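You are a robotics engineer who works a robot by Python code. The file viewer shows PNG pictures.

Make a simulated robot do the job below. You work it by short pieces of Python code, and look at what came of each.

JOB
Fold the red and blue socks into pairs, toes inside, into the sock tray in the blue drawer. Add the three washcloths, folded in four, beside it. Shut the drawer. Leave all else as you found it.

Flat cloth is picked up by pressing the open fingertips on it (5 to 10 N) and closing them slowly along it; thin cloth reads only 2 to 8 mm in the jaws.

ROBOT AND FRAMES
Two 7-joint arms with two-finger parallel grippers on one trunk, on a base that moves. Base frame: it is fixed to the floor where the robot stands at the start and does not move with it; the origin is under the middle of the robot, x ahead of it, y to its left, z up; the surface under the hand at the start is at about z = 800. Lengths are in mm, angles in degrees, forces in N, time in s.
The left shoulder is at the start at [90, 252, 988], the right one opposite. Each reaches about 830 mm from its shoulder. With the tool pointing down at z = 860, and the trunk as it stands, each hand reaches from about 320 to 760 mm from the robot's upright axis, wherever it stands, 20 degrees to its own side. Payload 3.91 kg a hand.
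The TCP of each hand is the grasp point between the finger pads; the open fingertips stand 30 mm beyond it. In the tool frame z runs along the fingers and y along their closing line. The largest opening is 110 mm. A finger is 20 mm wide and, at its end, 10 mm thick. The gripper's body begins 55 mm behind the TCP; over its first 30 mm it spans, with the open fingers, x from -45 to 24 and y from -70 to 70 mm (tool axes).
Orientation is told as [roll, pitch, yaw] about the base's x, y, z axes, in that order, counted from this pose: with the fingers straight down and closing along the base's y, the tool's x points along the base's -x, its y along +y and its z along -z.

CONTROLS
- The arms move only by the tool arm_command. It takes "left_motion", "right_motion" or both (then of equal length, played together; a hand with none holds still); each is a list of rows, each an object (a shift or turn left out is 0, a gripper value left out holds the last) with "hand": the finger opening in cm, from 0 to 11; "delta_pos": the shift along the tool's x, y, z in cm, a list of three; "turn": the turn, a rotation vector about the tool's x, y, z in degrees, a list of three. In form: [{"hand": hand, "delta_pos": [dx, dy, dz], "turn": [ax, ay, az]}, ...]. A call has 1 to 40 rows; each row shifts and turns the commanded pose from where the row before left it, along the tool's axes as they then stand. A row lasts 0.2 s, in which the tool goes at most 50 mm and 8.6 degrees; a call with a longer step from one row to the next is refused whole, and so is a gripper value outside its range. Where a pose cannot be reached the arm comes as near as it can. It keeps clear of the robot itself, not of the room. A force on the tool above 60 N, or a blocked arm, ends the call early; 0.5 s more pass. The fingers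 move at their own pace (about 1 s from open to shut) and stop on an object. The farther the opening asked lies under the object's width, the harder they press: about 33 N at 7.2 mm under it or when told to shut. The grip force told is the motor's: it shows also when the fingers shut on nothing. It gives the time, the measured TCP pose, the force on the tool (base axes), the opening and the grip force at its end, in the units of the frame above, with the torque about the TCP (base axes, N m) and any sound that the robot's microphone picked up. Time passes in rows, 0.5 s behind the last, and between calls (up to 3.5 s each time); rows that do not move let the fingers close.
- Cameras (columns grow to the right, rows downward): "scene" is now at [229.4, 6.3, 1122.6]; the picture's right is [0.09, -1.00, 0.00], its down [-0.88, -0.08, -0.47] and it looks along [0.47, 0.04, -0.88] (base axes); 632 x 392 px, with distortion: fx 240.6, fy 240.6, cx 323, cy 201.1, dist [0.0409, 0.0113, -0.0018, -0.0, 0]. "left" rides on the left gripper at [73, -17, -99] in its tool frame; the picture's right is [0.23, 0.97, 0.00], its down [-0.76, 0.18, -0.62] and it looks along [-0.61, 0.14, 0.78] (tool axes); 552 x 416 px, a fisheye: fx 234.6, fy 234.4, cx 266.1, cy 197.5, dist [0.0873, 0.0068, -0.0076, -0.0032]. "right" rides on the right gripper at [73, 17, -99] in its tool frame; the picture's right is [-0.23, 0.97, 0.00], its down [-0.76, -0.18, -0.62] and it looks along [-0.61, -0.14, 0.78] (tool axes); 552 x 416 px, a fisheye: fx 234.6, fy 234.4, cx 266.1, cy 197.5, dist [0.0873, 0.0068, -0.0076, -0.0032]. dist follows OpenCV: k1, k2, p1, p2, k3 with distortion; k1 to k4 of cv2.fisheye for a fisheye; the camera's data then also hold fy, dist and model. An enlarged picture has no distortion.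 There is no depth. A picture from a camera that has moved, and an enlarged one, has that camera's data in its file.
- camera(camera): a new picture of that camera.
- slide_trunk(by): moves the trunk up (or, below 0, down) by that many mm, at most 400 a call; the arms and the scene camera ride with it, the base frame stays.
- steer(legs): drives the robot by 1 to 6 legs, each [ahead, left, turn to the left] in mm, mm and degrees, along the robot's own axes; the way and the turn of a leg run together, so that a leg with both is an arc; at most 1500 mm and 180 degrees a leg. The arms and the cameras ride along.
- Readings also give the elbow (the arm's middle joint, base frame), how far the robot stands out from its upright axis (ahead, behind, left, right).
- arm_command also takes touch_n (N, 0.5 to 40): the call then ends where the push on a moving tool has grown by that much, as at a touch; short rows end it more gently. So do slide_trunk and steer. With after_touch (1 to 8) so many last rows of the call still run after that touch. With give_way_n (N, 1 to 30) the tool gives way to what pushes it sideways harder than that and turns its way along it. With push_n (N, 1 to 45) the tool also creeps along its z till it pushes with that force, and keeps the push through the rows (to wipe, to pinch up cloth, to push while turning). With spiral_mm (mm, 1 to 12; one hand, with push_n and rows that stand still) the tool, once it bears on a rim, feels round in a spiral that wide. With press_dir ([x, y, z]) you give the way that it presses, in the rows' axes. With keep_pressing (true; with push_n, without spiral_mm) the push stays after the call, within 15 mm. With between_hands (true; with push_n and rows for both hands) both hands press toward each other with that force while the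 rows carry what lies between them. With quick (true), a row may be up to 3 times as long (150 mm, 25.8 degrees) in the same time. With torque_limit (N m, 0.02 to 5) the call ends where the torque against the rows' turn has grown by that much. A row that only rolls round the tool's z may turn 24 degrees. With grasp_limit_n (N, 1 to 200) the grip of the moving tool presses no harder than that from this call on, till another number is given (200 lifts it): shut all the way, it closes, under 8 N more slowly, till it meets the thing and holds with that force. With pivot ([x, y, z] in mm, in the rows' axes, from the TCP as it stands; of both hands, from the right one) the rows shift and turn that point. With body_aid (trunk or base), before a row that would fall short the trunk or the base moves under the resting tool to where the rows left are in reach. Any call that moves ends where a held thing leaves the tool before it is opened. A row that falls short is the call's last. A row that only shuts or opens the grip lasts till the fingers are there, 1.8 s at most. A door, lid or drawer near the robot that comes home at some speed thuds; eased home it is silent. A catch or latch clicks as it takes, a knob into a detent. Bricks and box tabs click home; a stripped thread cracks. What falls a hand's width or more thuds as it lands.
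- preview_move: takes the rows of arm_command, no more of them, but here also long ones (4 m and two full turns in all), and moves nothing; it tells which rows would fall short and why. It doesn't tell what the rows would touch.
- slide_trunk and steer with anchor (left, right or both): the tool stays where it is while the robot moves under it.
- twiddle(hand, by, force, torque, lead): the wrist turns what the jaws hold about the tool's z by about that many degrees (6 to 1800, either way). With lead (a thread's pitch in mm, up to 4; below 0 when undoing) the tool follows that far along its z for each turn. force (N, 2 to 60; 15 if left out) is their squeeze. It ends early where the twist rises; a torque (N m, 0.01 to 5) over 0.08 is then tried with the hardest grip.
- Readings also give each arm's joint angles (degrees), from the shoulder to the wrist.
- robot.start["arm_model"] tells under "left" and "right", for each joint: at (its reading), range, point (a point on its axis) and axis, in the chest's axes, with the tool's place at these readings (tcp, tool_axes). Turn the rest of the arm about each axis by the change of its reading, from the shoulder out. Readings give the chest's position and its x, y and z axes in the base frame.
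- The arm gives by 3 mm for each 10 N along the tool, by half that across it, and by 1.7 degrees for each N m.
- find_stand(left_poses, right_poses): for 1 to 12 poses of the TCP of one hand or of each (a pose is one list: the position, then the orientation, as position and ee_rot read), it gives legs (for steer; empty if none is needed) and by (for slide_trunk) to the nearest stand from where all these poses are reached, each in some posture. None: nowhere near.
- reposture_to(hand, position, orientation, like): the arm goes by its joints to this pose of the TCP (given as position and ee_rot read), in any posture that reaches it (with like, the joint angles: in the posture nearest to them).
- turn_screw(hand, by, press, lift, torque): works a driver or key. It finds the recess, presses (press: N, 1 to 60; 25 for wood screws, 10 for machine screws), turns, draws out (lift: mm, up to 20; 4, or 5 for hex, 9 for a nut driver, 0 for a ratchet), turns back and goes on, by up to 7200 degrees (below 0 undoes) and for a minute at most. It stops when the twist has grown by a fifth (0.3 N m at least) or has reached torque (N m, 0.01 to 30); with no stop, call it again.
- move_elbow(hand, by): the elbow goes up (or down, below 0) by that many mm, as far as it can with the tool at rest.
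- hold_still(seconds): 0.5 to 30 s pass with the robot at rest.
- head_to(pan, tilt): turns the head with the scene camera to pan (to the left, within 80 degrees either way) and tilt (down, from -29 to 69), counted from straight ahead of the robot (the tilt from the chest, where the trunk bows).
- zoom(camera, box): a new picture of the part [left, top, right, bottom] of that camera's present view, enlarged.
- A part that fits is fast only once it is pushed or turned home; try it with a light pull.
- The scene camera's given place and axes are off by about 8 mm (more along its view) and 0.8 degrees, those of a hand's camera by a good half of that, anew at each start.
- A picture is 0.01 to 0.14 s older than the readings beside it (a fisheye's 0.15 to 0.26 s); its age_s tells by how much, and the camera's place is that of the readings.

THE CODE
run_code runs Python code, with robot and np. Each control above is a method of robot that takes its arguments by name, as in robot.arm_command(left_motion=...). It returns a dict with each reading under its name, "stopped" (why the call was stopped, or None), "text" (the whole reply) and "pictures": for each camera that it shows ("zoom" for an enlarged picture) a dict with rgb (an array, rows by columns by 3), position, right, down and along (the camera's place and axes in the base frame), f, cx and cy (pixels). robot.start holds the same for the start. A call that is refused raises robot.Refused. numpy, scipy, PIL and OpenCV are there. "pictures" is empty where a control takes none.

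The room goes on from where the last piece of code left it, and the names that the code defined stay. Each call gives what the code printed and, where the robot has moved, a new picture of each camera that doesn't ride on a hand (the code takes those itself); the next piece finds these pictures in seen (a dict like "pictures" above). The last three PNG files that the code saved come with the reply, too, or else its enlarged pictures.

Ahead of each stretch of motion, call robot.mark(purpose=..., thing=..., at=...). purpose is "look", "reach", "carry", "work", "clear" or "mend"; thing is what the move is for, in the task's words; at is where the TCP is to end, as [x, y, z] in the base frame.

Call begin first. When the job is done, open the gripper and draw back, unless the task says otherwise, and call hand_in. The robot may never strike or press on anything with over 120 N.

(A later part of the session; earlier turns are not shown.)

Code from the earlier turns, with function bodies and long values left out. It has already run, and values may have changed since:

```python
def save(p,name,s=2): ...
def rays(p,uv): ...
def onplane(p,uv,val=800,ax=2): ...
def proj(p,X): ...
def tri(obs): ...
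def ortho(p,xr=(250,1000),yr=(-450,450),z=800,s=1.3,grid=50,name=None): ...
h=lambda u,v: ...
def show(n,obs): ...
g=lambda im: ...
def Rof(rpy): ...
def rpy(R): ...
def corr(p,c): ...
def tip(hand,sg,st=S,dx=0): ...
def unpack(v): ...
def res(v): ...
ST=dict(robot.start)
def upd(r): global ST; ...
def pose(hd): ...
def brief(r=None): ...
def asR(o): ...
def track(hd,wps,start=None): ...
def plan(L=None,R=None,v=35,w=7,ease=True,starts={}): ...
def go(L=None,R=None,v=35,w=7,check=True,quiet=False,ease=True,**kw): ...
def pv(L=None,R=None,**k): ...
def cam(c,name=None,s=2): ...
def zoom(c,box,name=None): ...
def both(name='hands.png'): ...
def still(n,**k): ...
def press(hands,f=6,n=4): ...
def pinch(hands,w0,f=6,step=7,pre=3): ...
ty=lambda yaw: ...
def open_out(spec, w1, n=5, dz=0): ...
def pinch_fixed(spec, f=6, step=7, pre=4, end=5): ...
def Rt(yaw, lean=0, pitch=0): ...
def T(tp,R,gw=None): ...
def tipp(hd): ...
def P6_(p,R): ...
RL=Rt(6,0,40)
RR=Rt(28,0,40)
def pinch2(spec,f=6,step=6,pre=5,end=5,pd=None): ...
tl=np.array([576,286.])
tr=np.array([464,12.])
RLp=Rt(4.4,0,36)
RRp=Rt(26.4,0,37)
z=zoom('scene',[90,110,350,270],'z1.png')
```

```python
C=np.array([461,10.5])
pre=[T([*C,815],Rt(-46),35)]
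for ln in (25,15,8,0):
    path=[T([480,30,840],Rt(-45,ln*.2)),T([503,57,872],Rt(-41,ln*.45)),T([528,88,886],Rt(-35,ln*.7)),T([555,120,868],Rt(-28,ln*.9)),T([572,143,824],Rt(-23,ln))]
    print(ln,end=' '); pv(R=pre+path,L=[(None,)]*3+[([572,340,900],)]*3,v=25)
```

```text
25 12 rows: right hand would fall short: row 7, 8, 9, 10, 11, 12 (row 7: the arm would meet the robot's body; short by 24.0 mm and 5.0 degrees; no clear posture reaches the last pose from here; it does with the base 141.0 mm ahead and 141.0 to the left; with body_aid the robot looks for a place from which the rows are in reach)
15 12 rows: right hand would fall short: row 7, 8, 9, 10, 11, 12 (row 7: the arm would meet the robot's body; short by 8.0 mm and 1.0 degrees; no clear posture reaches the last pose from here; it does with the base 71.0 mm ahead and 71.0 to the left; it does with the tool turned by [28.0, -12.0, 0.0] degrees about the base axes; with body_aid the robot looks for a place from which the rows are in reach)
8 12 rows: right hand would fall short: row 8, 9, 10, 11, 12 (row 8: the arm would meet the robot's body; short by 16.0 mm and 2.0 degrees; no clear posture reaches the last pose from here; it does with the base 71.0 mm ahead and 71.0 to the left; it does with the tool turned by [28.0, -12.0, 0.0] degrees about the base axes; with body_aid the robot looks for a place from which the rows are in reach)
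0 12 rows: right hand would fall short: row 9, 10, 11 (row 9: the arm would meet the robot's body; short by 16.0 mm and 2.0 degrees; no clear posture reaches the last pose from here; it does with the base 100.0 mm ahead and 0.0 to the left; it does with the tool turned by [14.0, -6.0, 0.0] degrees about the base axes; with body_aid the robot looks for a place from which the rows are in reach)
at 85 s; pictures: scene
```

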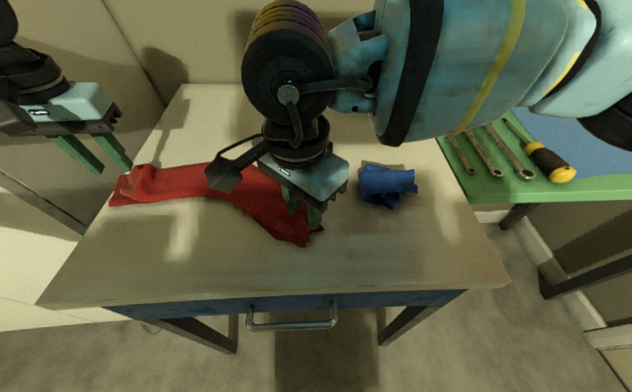

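```python
ln=25
path=[T([480,30,840],Rt(-45,ln*.2)),T([503,57,872],Rt(-41,ln*.45)),T([528,88,886],Rt(-35,ln*.7)),T([555,120,868],Rt(-28,ln*.9)),T([572,143,824],Rt(-23,ln))]
L1=[([530,190,890],Rt(-12),35),([475,45,875],Rt(-40),35),T([*C,815],Rt(-46),35)]
R1=[([490,-130,915],Rt(-25),32),([520,-240,920],Rt(-8),32),([525,-250,920],Rt(-5),32)]
pv(L=L1+path,R=R1+[(None,)]*5,v=30)
robot.mark(purpose='reach',thing='toes of the red socks',at=[*C,836])
r=go(L1,R1,v=[35,35,18])
if r:
    robot.mark(purpose='work',thing='toes of the red socks',at=[471,21,836])
    pinch2({'left':1},f=7,pre=6); brief()
    cam('left','l.png'); zoom('scene',[220,150,380,260],'z1.png')
```

```text
21 rows: every row is in reach
t 88.5 stopped: None base [-2.1, 3.0, 0.1] chest [74.0, -0.2, 1000.2]
  left [460.1, 10.3, 843.8] [0.2, 0.1, -46.1] F [0.1, -0.1, -0.1] w 35.0 gf 0.1 elb [419.1, 312.2, 991.1] q [126, 16, -82, 103, 92, -98, 42]
  right [525.1, -249.9, 921.4] [-0.4, 0.1, -4.8] F [-0.2, -0.1, -0.3] w 33.0 gf 0.0 elb [329.9, -478.0, 1044.0] q [139, 48, -86, 101, -79, 102, -120]
  >> left joints allow a turn about the tool's z of: [210.0, -130.0]
  >> right joints allow a turn about the tool's z of: [300.0, -50.0]
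t 91.2 stopped: None base [-2.1, 3.0, 0.1] chest [73.6, -0.3, 1000.2]
  left [471.4, 20.6, 835.1] [0.2, -0.5, -46.3] F [-1.5, -1.0, 6.4] w 4.8 gf 11.1 elb [417.0, 322.8, 983.9] q [125, 17, -82, 103, 90, -97, 39]
  right [524.8, -249.8, 921.4] [-0.4, 0.1, -4.8] F [-0.1, -0.1, -0.2] w 33.0 gf 0.0 elb [329.9, -478.0, 1044.0] q [139, 48, -86, 101, -79, 102, -120]
  >> left_mean force: [-1.51, -1.16, 6.86]
  >> right_mean force: [-0.13, -0.03, -0.35]
  >> left joints allow a turn about the tool's z of: [210.0, -130.0]
at 91 s; pictures: scene, l.png, z1.png
```

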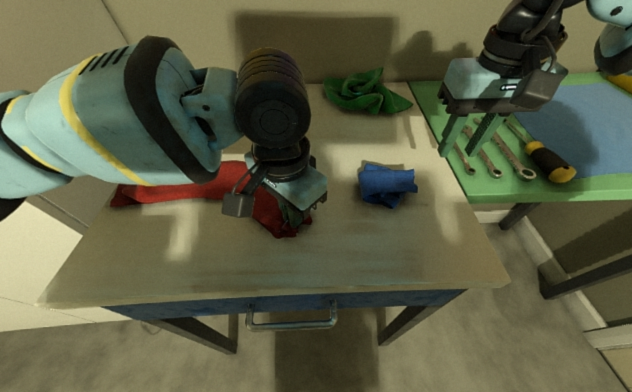

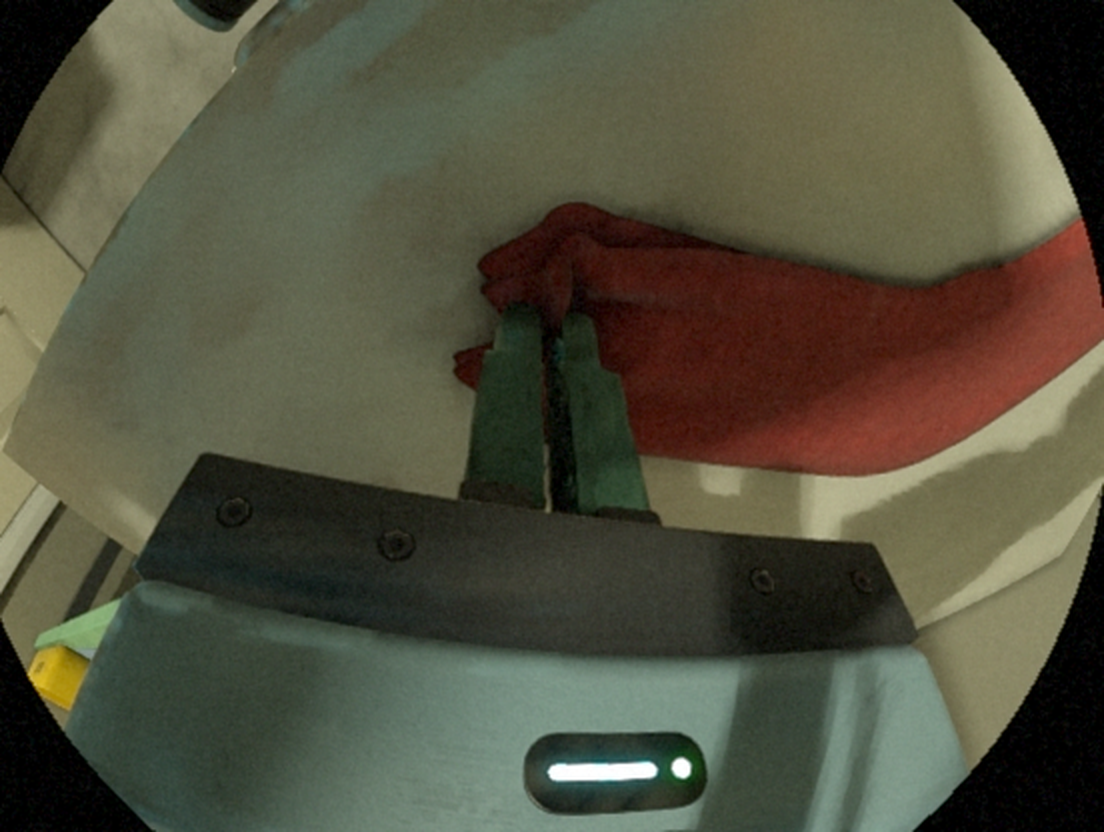

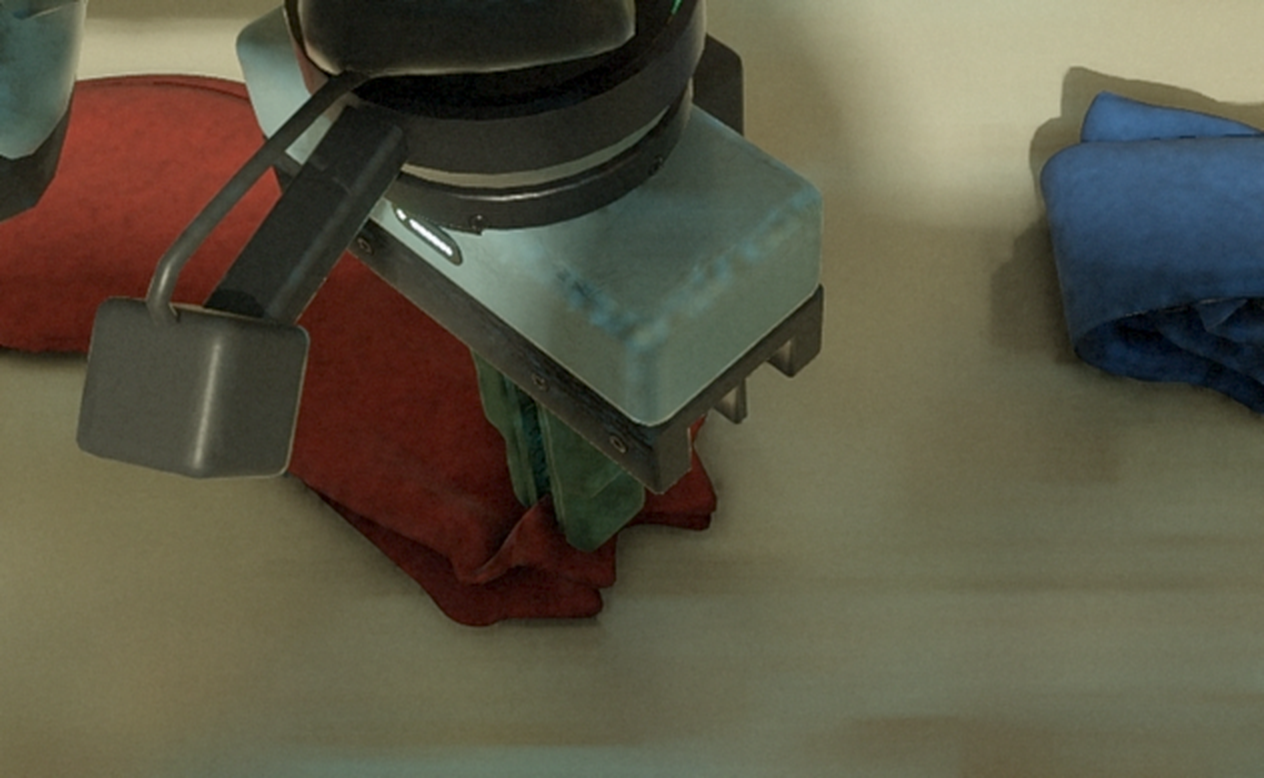

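```python
robot.mark(purpose='work',thing='toes of the red socks',at=list(path[-1][0]))
go(L=path[:2],v=18)
cam('left','l.png'); zoom('scene',[190,130,350,240],'z1.png'); cam('right','r.png');
```

```text
t 93.0 stopped: None base [-2.1, 3.0, 0.1] chest [74.0, -0.2, 1000.2]
  left [507.4, 61.7, 897.5] [-11.2, 0.3, -40.9] F [0.0, -0.2, -0.5] w 4.6 gf 9.5 elb [406.9, 357.1, 995.9] q [126, 23, -74, 94, 101, -101, 32]
  right [525.2, -249.8, 921.0] [-0.4, 0.1, -4.8] F [-0.1, -0.3, -0.3] w 33.0 gf 0.0 elb [329.9, -478.0, 1044.0] q [139, 48, -86, 101, -79, 102, -120]
  >> left joints allow a turn about the tool's z of: [200.0, -140.0]
at 93 s; pictures: scene, l.png, z1.png, r.png
```

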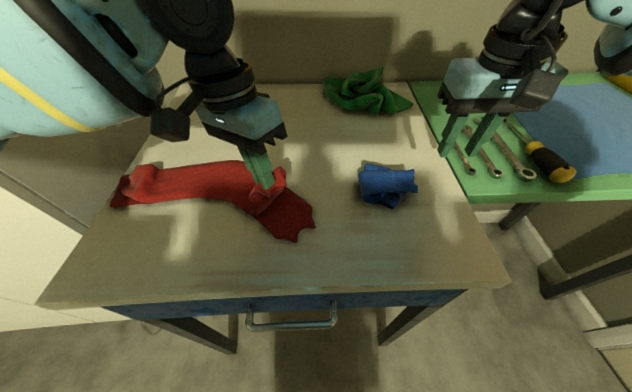

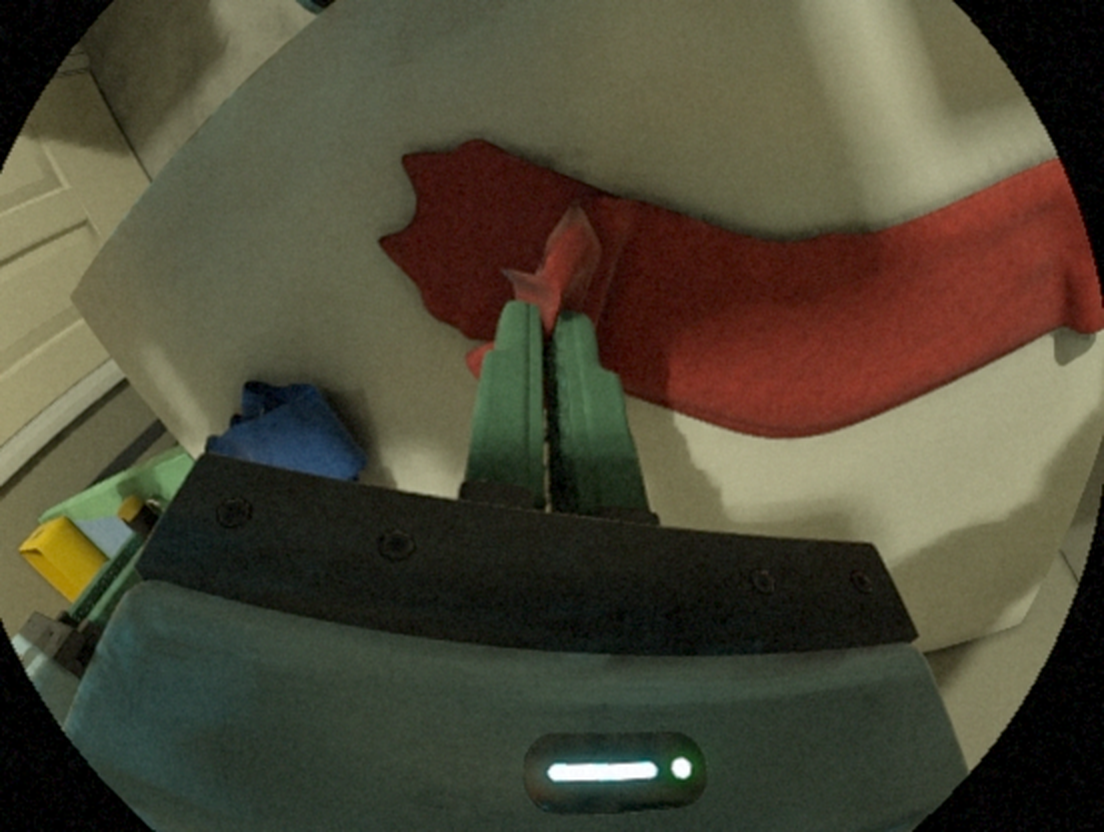

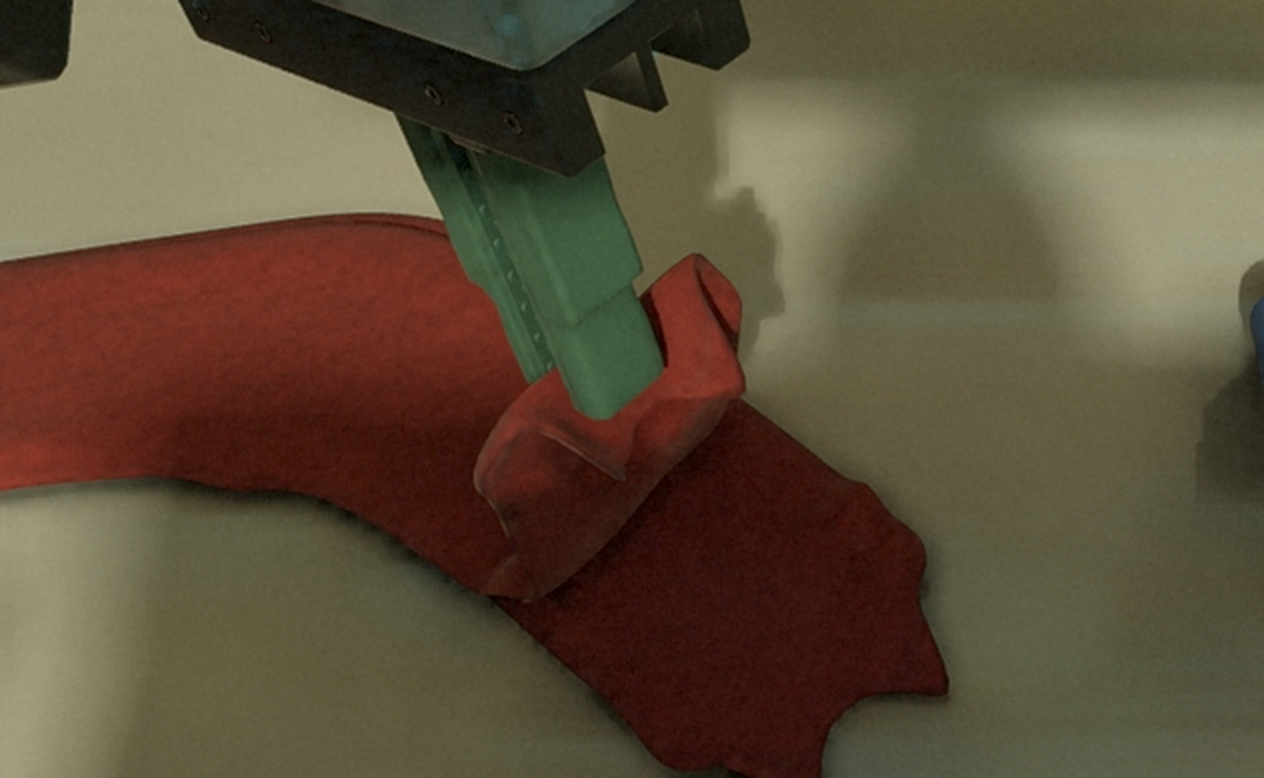

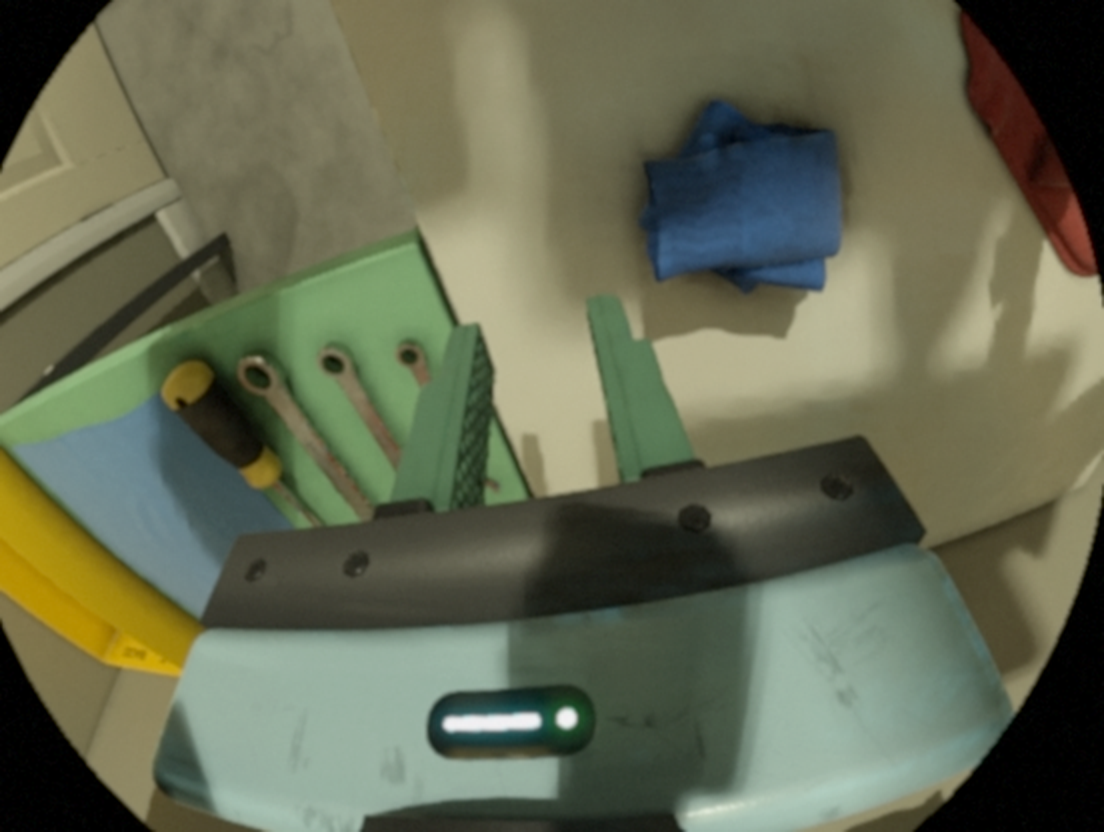

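```python
go(L=[path[2],T([553,117,866],Rt(-28,24)),T([570,139,818],Rt(-23,28))],v=18,quiet=True)
robot.mark(purpose='clear',thing='toe of the top red sock',at=[585,175,875])
upd(robot.arm_command(left_motion=[{'hand':1.4,'delta_pos':[0,.4,-.3]},{'hand':2.2,'delta_pos':[0,.5,-.4]},{'hand':2.2}]))
p,R=pose('left')
robot.mark(purpose='reach',thing='toe of the lower red sock',at=[468,18,870])
go(L=[(p-30*R[:,2],R,22),([535,100,895],Rt(-35,12),30),([468,20,872],Rt(-46),30)],v=[15,28,28])
a=cam('left','l.png'); z=zoom('scene',[190,130,350,260],'z1.png')
ortho(a,xr=(400,680),yr=(-60,280),z=804,s=2.8,grid=20,name='o1.png');
```

```text
t 99.1 stopped: None base [-2.1, 3.0, 0.1] chest [74.0, -0.2, 1000.1]
  left [467.8, 20.1, 872.4] [0.1, -0.2, -45.7] F [0.1, -0.2, -0.4] w 30.6 gf 0.1 elb [417.1, 319.0, 1003.1] q [128, 17, -79, 102, 94, -101, 40]
  right [525.3, -249.7, 921.1] [-0.4, 0.1, -4.8] F [0.0, -0.2, -0.2] w 33.0 gf 0.2 elb [329.9, -478.0, 1044.0] q [139, 48, -86, 101, -79, 102, -120]
  >> left joints allow a turn about the tool's z of: [210.0, -130.0]
at 99 s; pictures: scene, l.png, z1.png, o1.png
```

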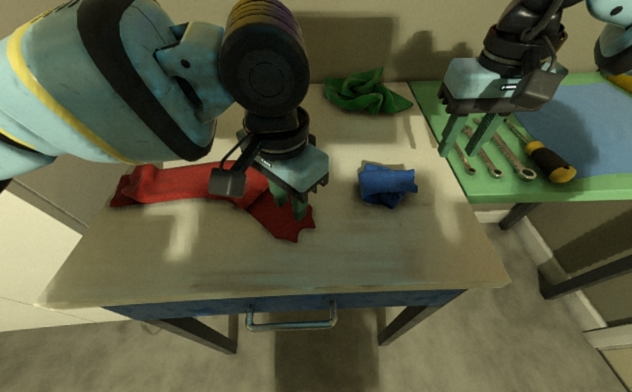

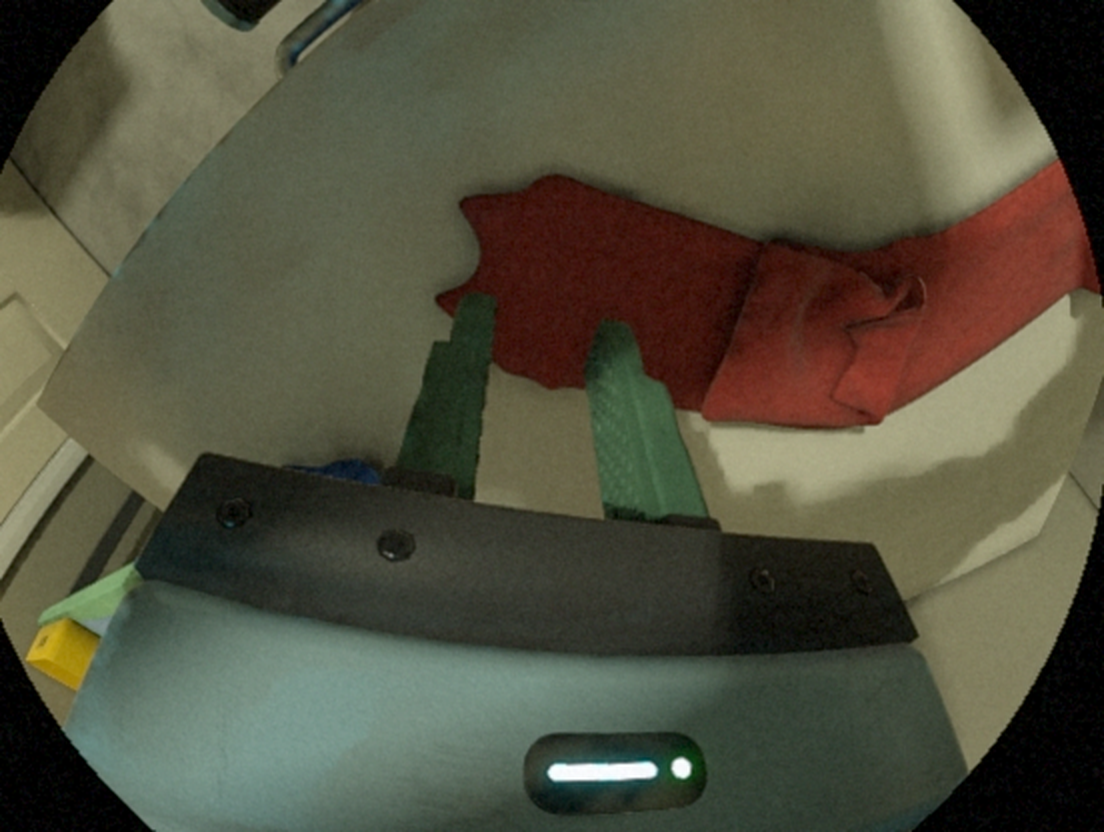

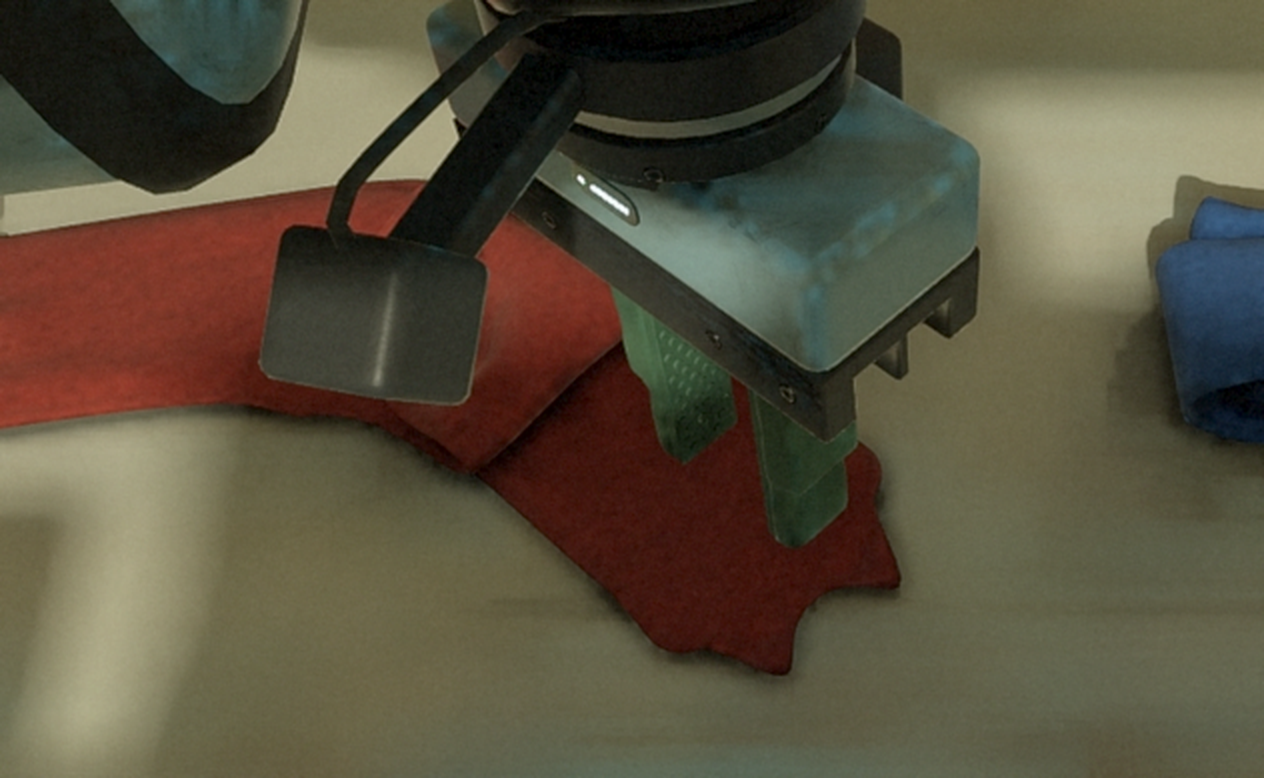

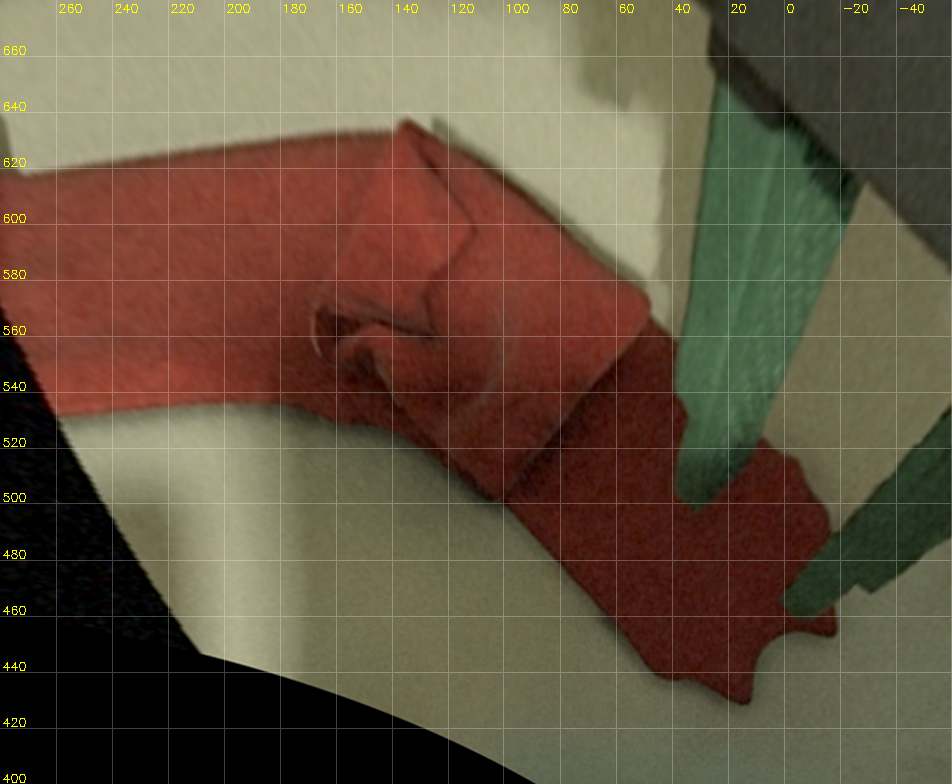

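```python
robot.mark(purpose='work',thing='toe of the lower red sock',at=[590,145,850])
go(L=[T([466,20,811],Rt(-46),30)],v=15,quiet=True)
pinch2({'left':1},f=7,pre=5); brief()
if ST['left_grip_width']>1.5:
    go(L=[T([483,37,840],Rt(-45,5)),T([505,60,872],Rt(-42,11)),T([530,86,886],Rt(-37,18)),T([556,114,868],Rt(-31,24)),T([575,136,826],Rt(-27,30))],v=18)
a=cam('left','l.png'); z=zoom('scene',[170,120,330,240],'z1.png')
```

```text
t 102.8 stopped: None base [-2.1, 3.0, 0.1] chest [73.5, -0.3, 1000.1]
  left [475.0, 27.8, 833.0] [-0.4, 0.0, -46.5] F [-2.1, -1.1, 8.5] w 4.0 gf 7.1 elb [414.9, 327.8, 978.0] q [124, 18, -81, 103, 90, -98, 38]
  right [524.8, -249.9, 921.3] [-0.4, 0.1, -4.8] F [-0.1, -0.2, -0.2] w 33.0 gf 0.2 elb [329.9, -478.0, 1044.0] q [139, 48, -86, 101, -79, 102, -120]
  >> left_mean force: [-1.41, -1.24, 6.84]
  >> right_mean force: [-0.02, -0.17, -0.21]
  >> left joints allow a turn about the tool's z of: [210.0, -130.0]
t 106.0 stopped: None base [-2.1, 3.0, 0.1] chest [73.9, -0.1, 1000.7]
  left [581.7, 150.5, 849.9] [-29.6, -0.1, -26.8] F [0.1, -0.3, -0.3] w 4.0 gf 6.9 elb [381.0, 411.1, 945.1] q [116, 33, -67, 78, 106, -95, 20]
  right [525.2, -249.7, 921.1] [-0.4, 0.1, -4.8] F [-0.1, 0.0, -0.4] w 33.0 gf 0.0 elb [329.9, -478.0, 1044.0] q [139, 48, -86, 101, -79, 102, -120]
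  >> left joints allow a turn about the tool's z of: [190.0, -160.0]
at 106 s; pictures: scene, l.png, z1.png
```

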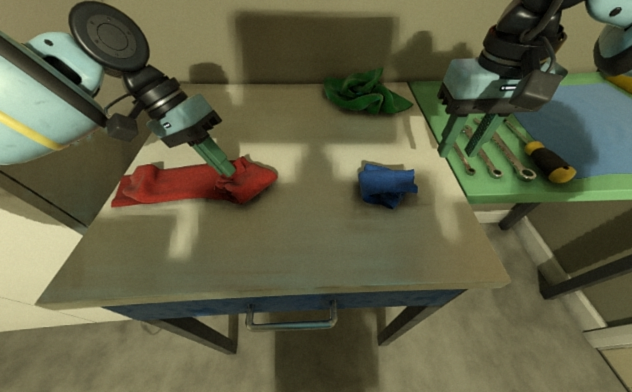

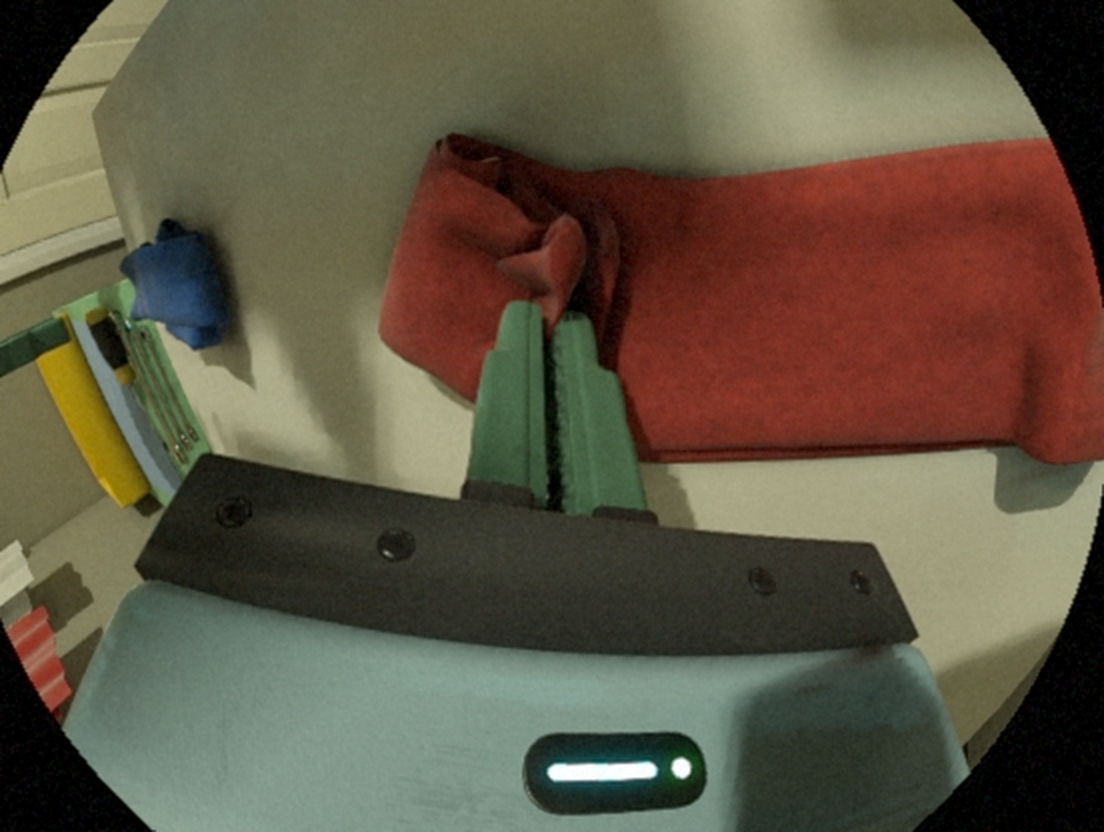

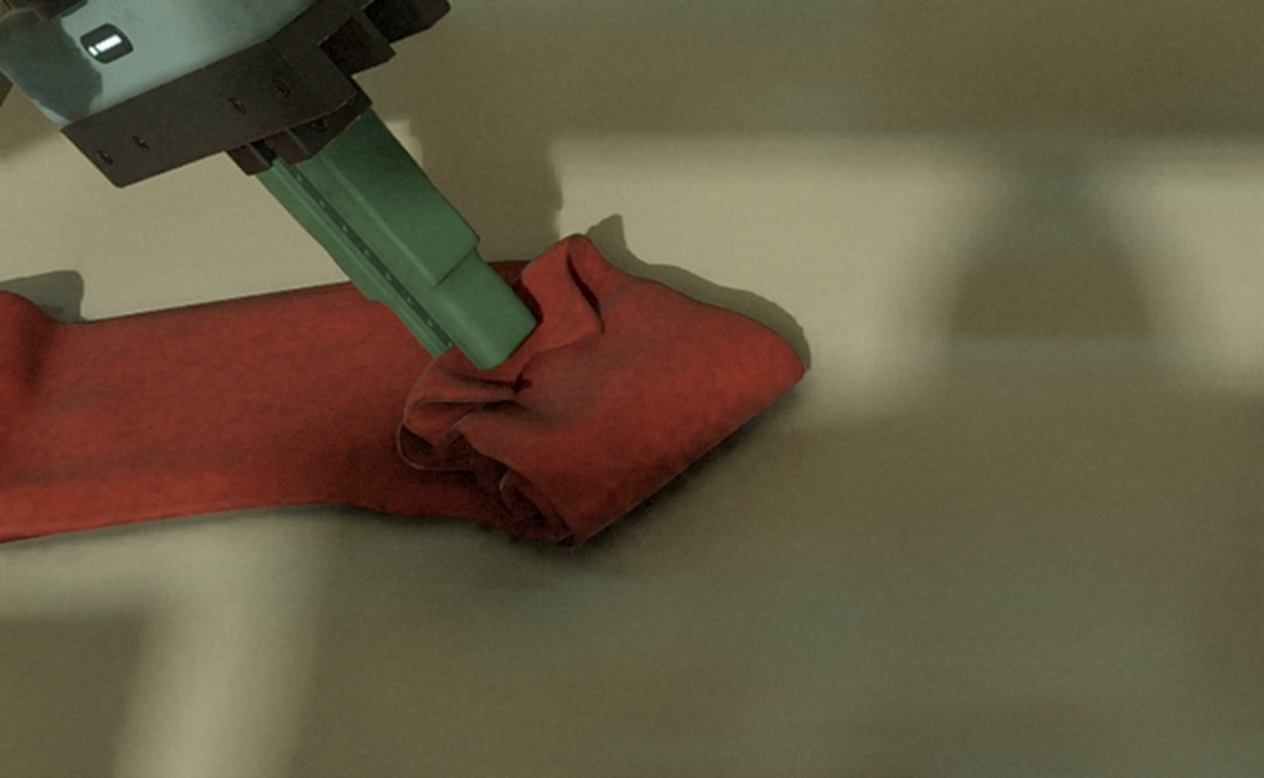

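```python
robot.mark(purpose='clear',thing='toe of the lower red sock',at=[590,185,880])
upd(robot.arm_command(left_motion=[{'delta_pos':[0,.3,.4]},{'hand':1.4,'delta_pos':[0,.7,-.4]},{'hand':2.2,'delta_pos':[0,.9,-.6]},{'hand':2.2,'delta_pos':[0,.5,-.3]}]))
p,R=pose('left')
robot.mark(purpose='reach',thing='cuffs of the red socks',at=[566,313,870])
go(L=[(p-28*R[:,2],R,22),([578,255,890],Rt(-8,12),32),([566,313,872],Rt(6),32)],v=[15,28,28])
a=cam('left','l.png'); z=zoom('scene',[90,120,310,250],'z1.png')
ortho(z,xr=(460,680),yr=(20,380),z=810,s=3.2,grid=20,name='o1.png');
```

```text
t 109.7 stopped: None base [-2.1, 3.0, 0.1] chest [74.1, -0.1, 1000.0]
  left [566.3, 313.9, 872.1] [-0.2, 0.1, 6.2] F [0.1, 0.0, -0.4] w 31.7 gf 0.0 elb [324.1, 491.1, 990.1] q [125, 51, -75, 93, 90, -104, 48]
  right [525.3, -249.7, 921.0] [-0.4, 0.1, -4.8] F [0.0, 0.0, -0.4] w 33.0 gf 0.0 elb [329.9, -478.0, 1044.0] q [139, 48, -86, 101, -79, 102, -120]
  >> left joints allow a turn about the tool's z of: [220.0, -120.0]
at 110 s; pictures: scene, l.png, z1.png, o1.png
```

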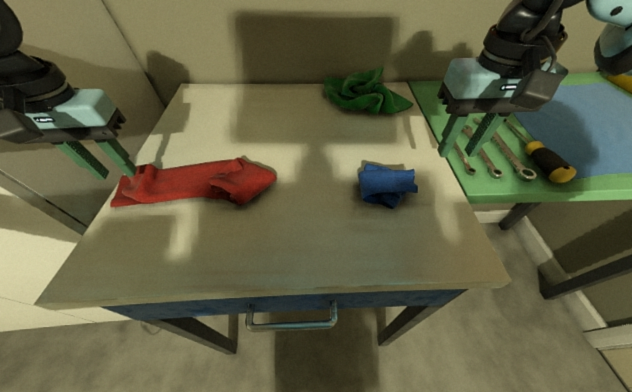

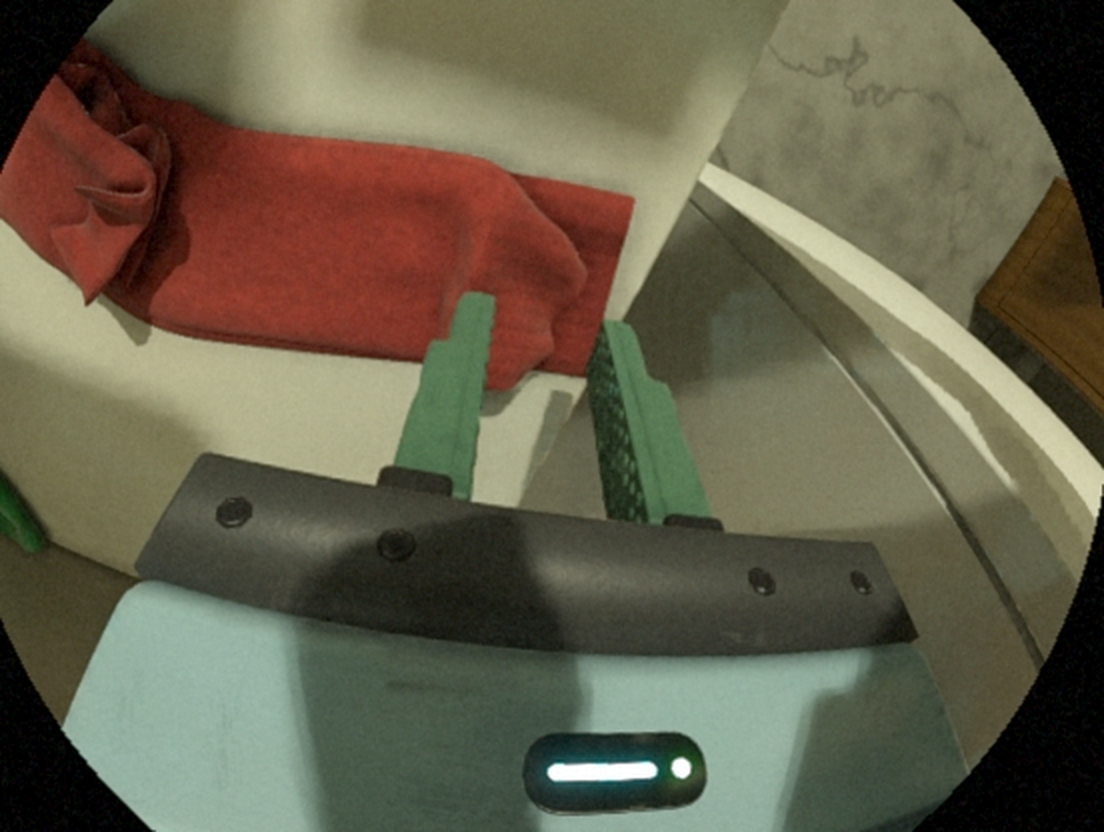

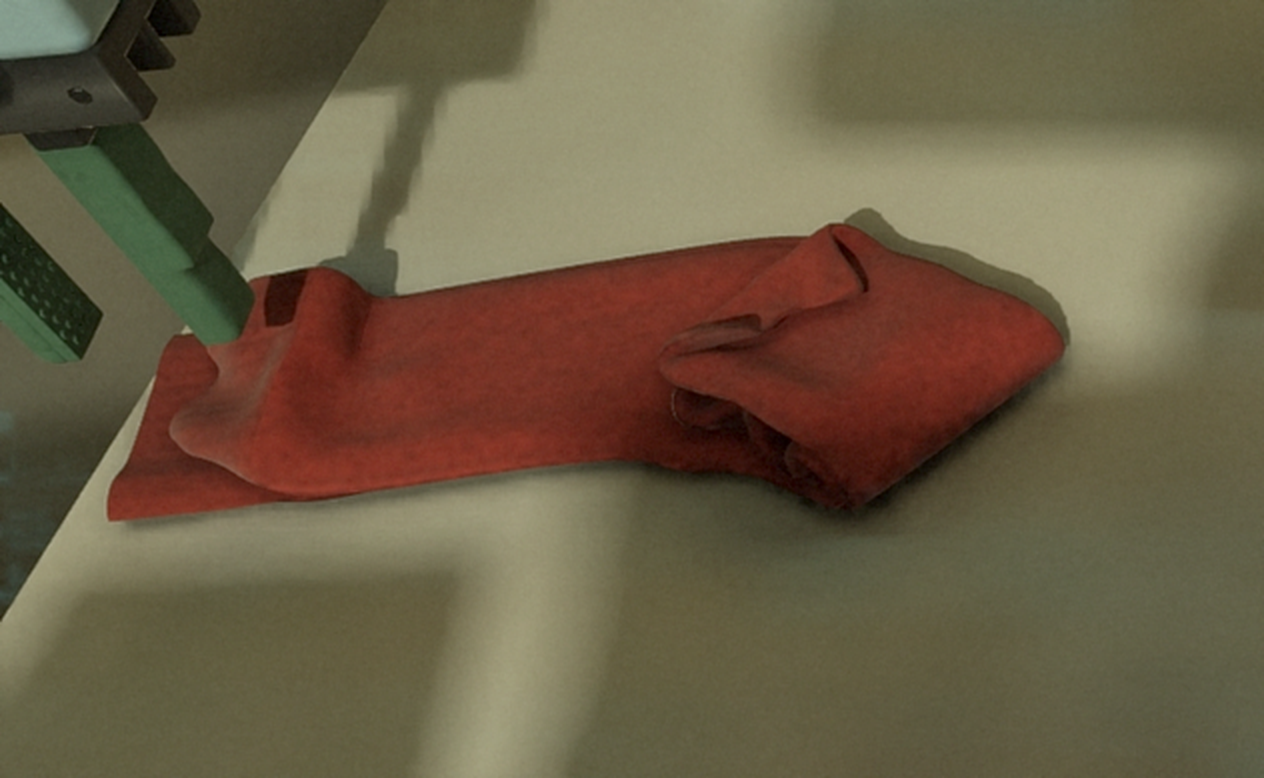

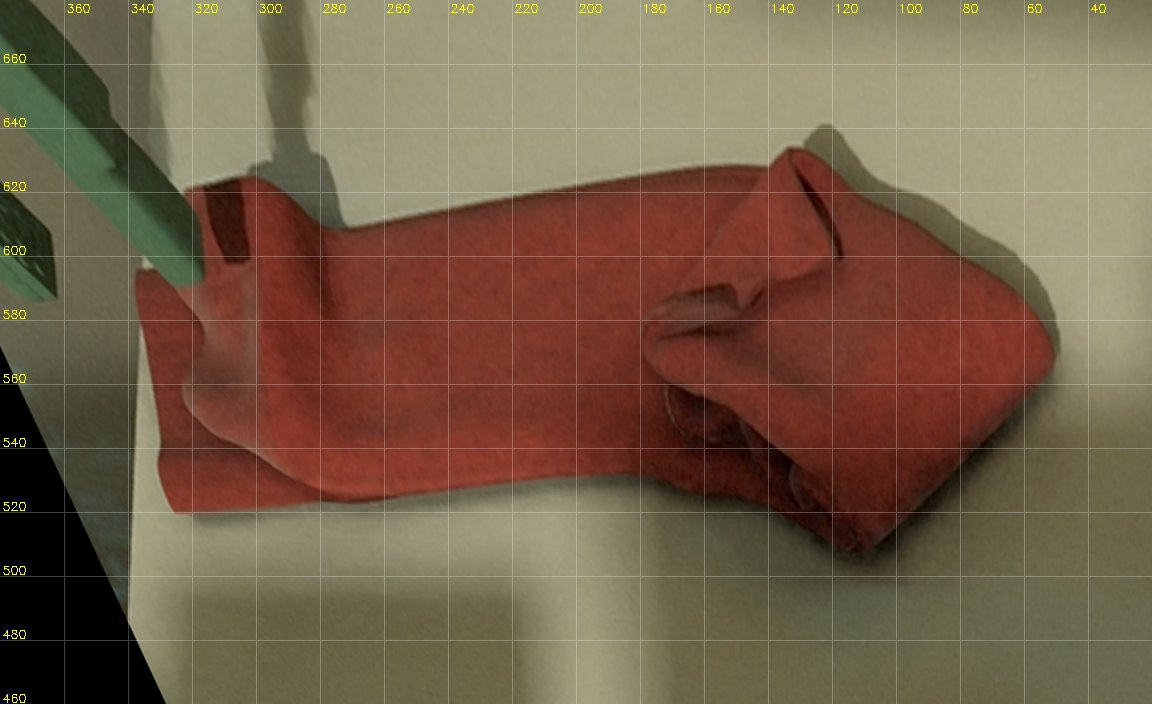

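```python
path=[T([568,281,842],Rt(5,1)),T([570,247,886],Rt(2,-6)),T([572,197,901],Rt(-2,-14)),T([570,146,880],Rt(-7,-22)),T([566,110,834],Rt(-10,-28))]
pre=[T([566,308,813],Rt(6,4),38)]
pv(L=pre+path,v=20)
robot.mark(purpose='work',thing='cuffs of the red socks',at=[567,291,836])
go(L=pre,v=15,quiet=True)
pinch2({'left':-1},f=8,pre=6); brief()
if ST['left_grip_width']>1.5: go(L=path[:2],v=18)
a=cam('left','l.png'); z=zoom('scene',[70,100,290,240],'z1.png')
```

```text
17 rows: every row is in reach
t 113.6 stopped: None base [-2.1, 3.0, 0.1] chest [73.5, -0.3, 1000.1]
  left [567.7, 292.8, 836.1] [-4.2, -0.2, 5.8] F [-0.4, 1.6, 7.0] w 4.4 gf 8.3 elb [324.1, 490.0, 969.0] q [120, 50, -74, 94, 89, -98, 49]
  right [524.8, -249.8, 921.3] [-0.4, 0.1, -4.8] F [-0.1, 0.0, -0.4] w 33.0 gf 0.1 elb [329.9, -478.0, 1044.0] q [139, 48, -86, 101, -79, 102, -120]
  >> left_mean force: [-0.46, 1.66, 7.25]
  >> right_mean force: [-0.08, -0.02, -0.43]
  >> left joints allow a turn about the tool's z of: [220.0, -120.0]
t 115.4 stopped: None base [-2.1, 3.0, 0.1] chest [74.1, -0.2, 999.8]
  left [570.3, 242.2, 911.6] [6.4, 0.1, 2.1] F [0.2, -0.2, -0.4] w 4.0 gf 7.3 elb [360.0, 440.0, 1046.1] q [138, 39, -88, 90, 95, -104, 53]
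  right [525.3, -249.7, 921.3] [-0.4, 0.1, -4.8] F [-0.2, -0.3, -0.4] w 33.0 gf 0.0 elb [329.9, -478.0, 1044.0] q [139, 48, -86, 101, -79, 102, -120]
  >> left joints allow a turn about the tool's z of: [220.0, -120.0]
at 116 s; pictures: scene, l.png, z1.png
```

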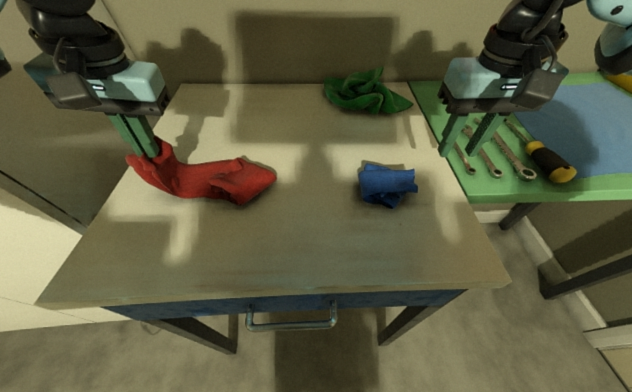

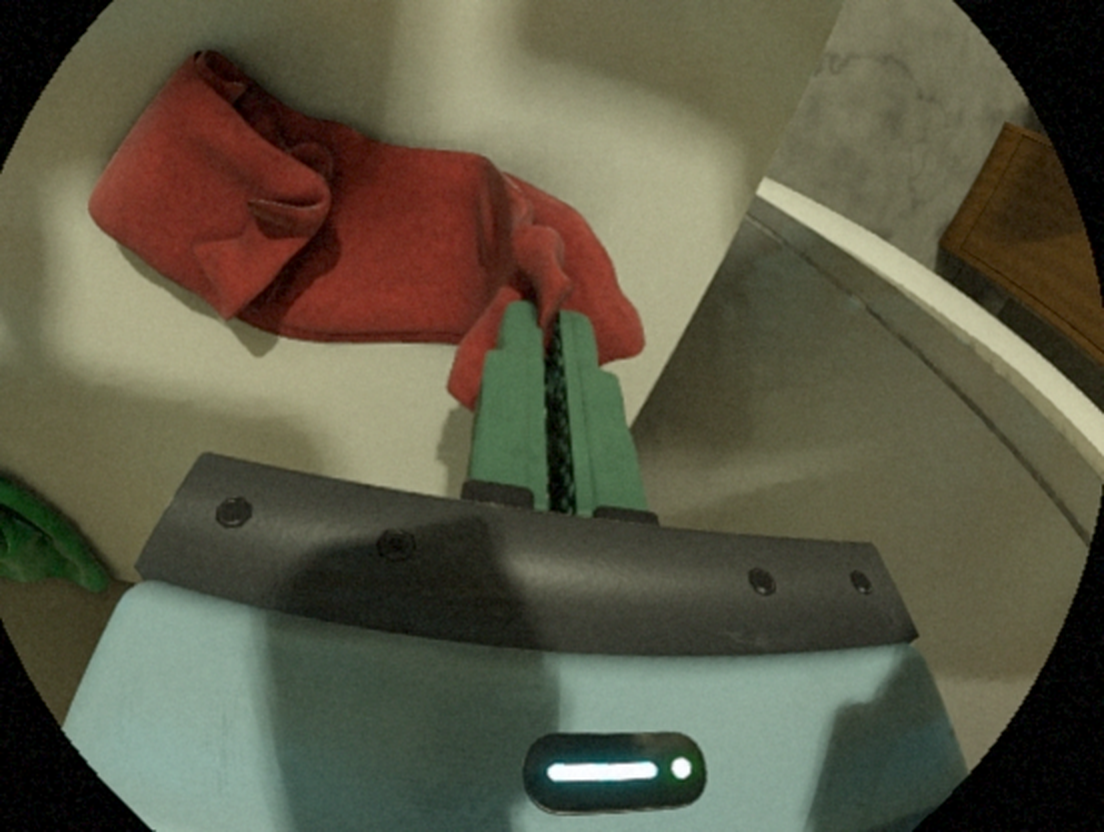

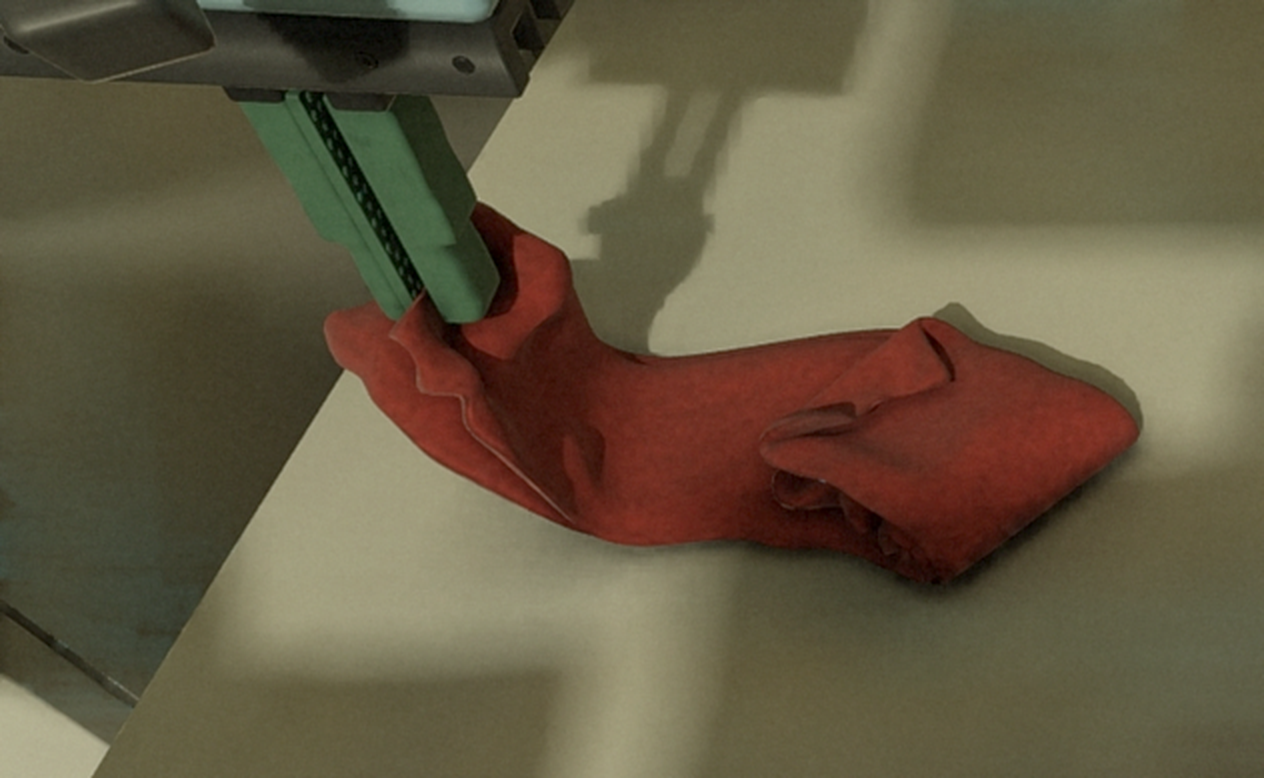

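```python
robot.mark(purpose='work',thing='cuffs of the red socks',at=[564,92,858])
go(L=[path[2],T([571,145,882],Rt(-6,-22)),T([568,104,836],Rt(-9,-29))],v=18)
a=cam('left','l.png'); z=zoom('scene',[170,120,330,230],'z1.png')
```

```text
t 118.4 stopped: None base [-2.1, 3.0, 0.1] chest [74.0, -0.2, 999.9]
  left [565.5, 90.2, 862.0] [28.8, 0.1, -9.0] F [-0.1, 0.3, -0.3] w 4.0 gf 6.9 elb [412.0, 271.1, 1075.1] q [143, 8, -106, 81, 94, -104, 59]
  right [525.2, -249.7, 921.1] [-0.4, 0.1, -4.8] F [0.2, -0.1, -0.3] w 33.0 gf 0.1 elb [329.9, -478.0, 1044.0] q [139, 48, -86, 101, -79, 102, -120]
  >> left joints allow a turn about the tool's z of: [230.0, -110.0]
at 119 s; pictures: scene, l.png, z1.png
```

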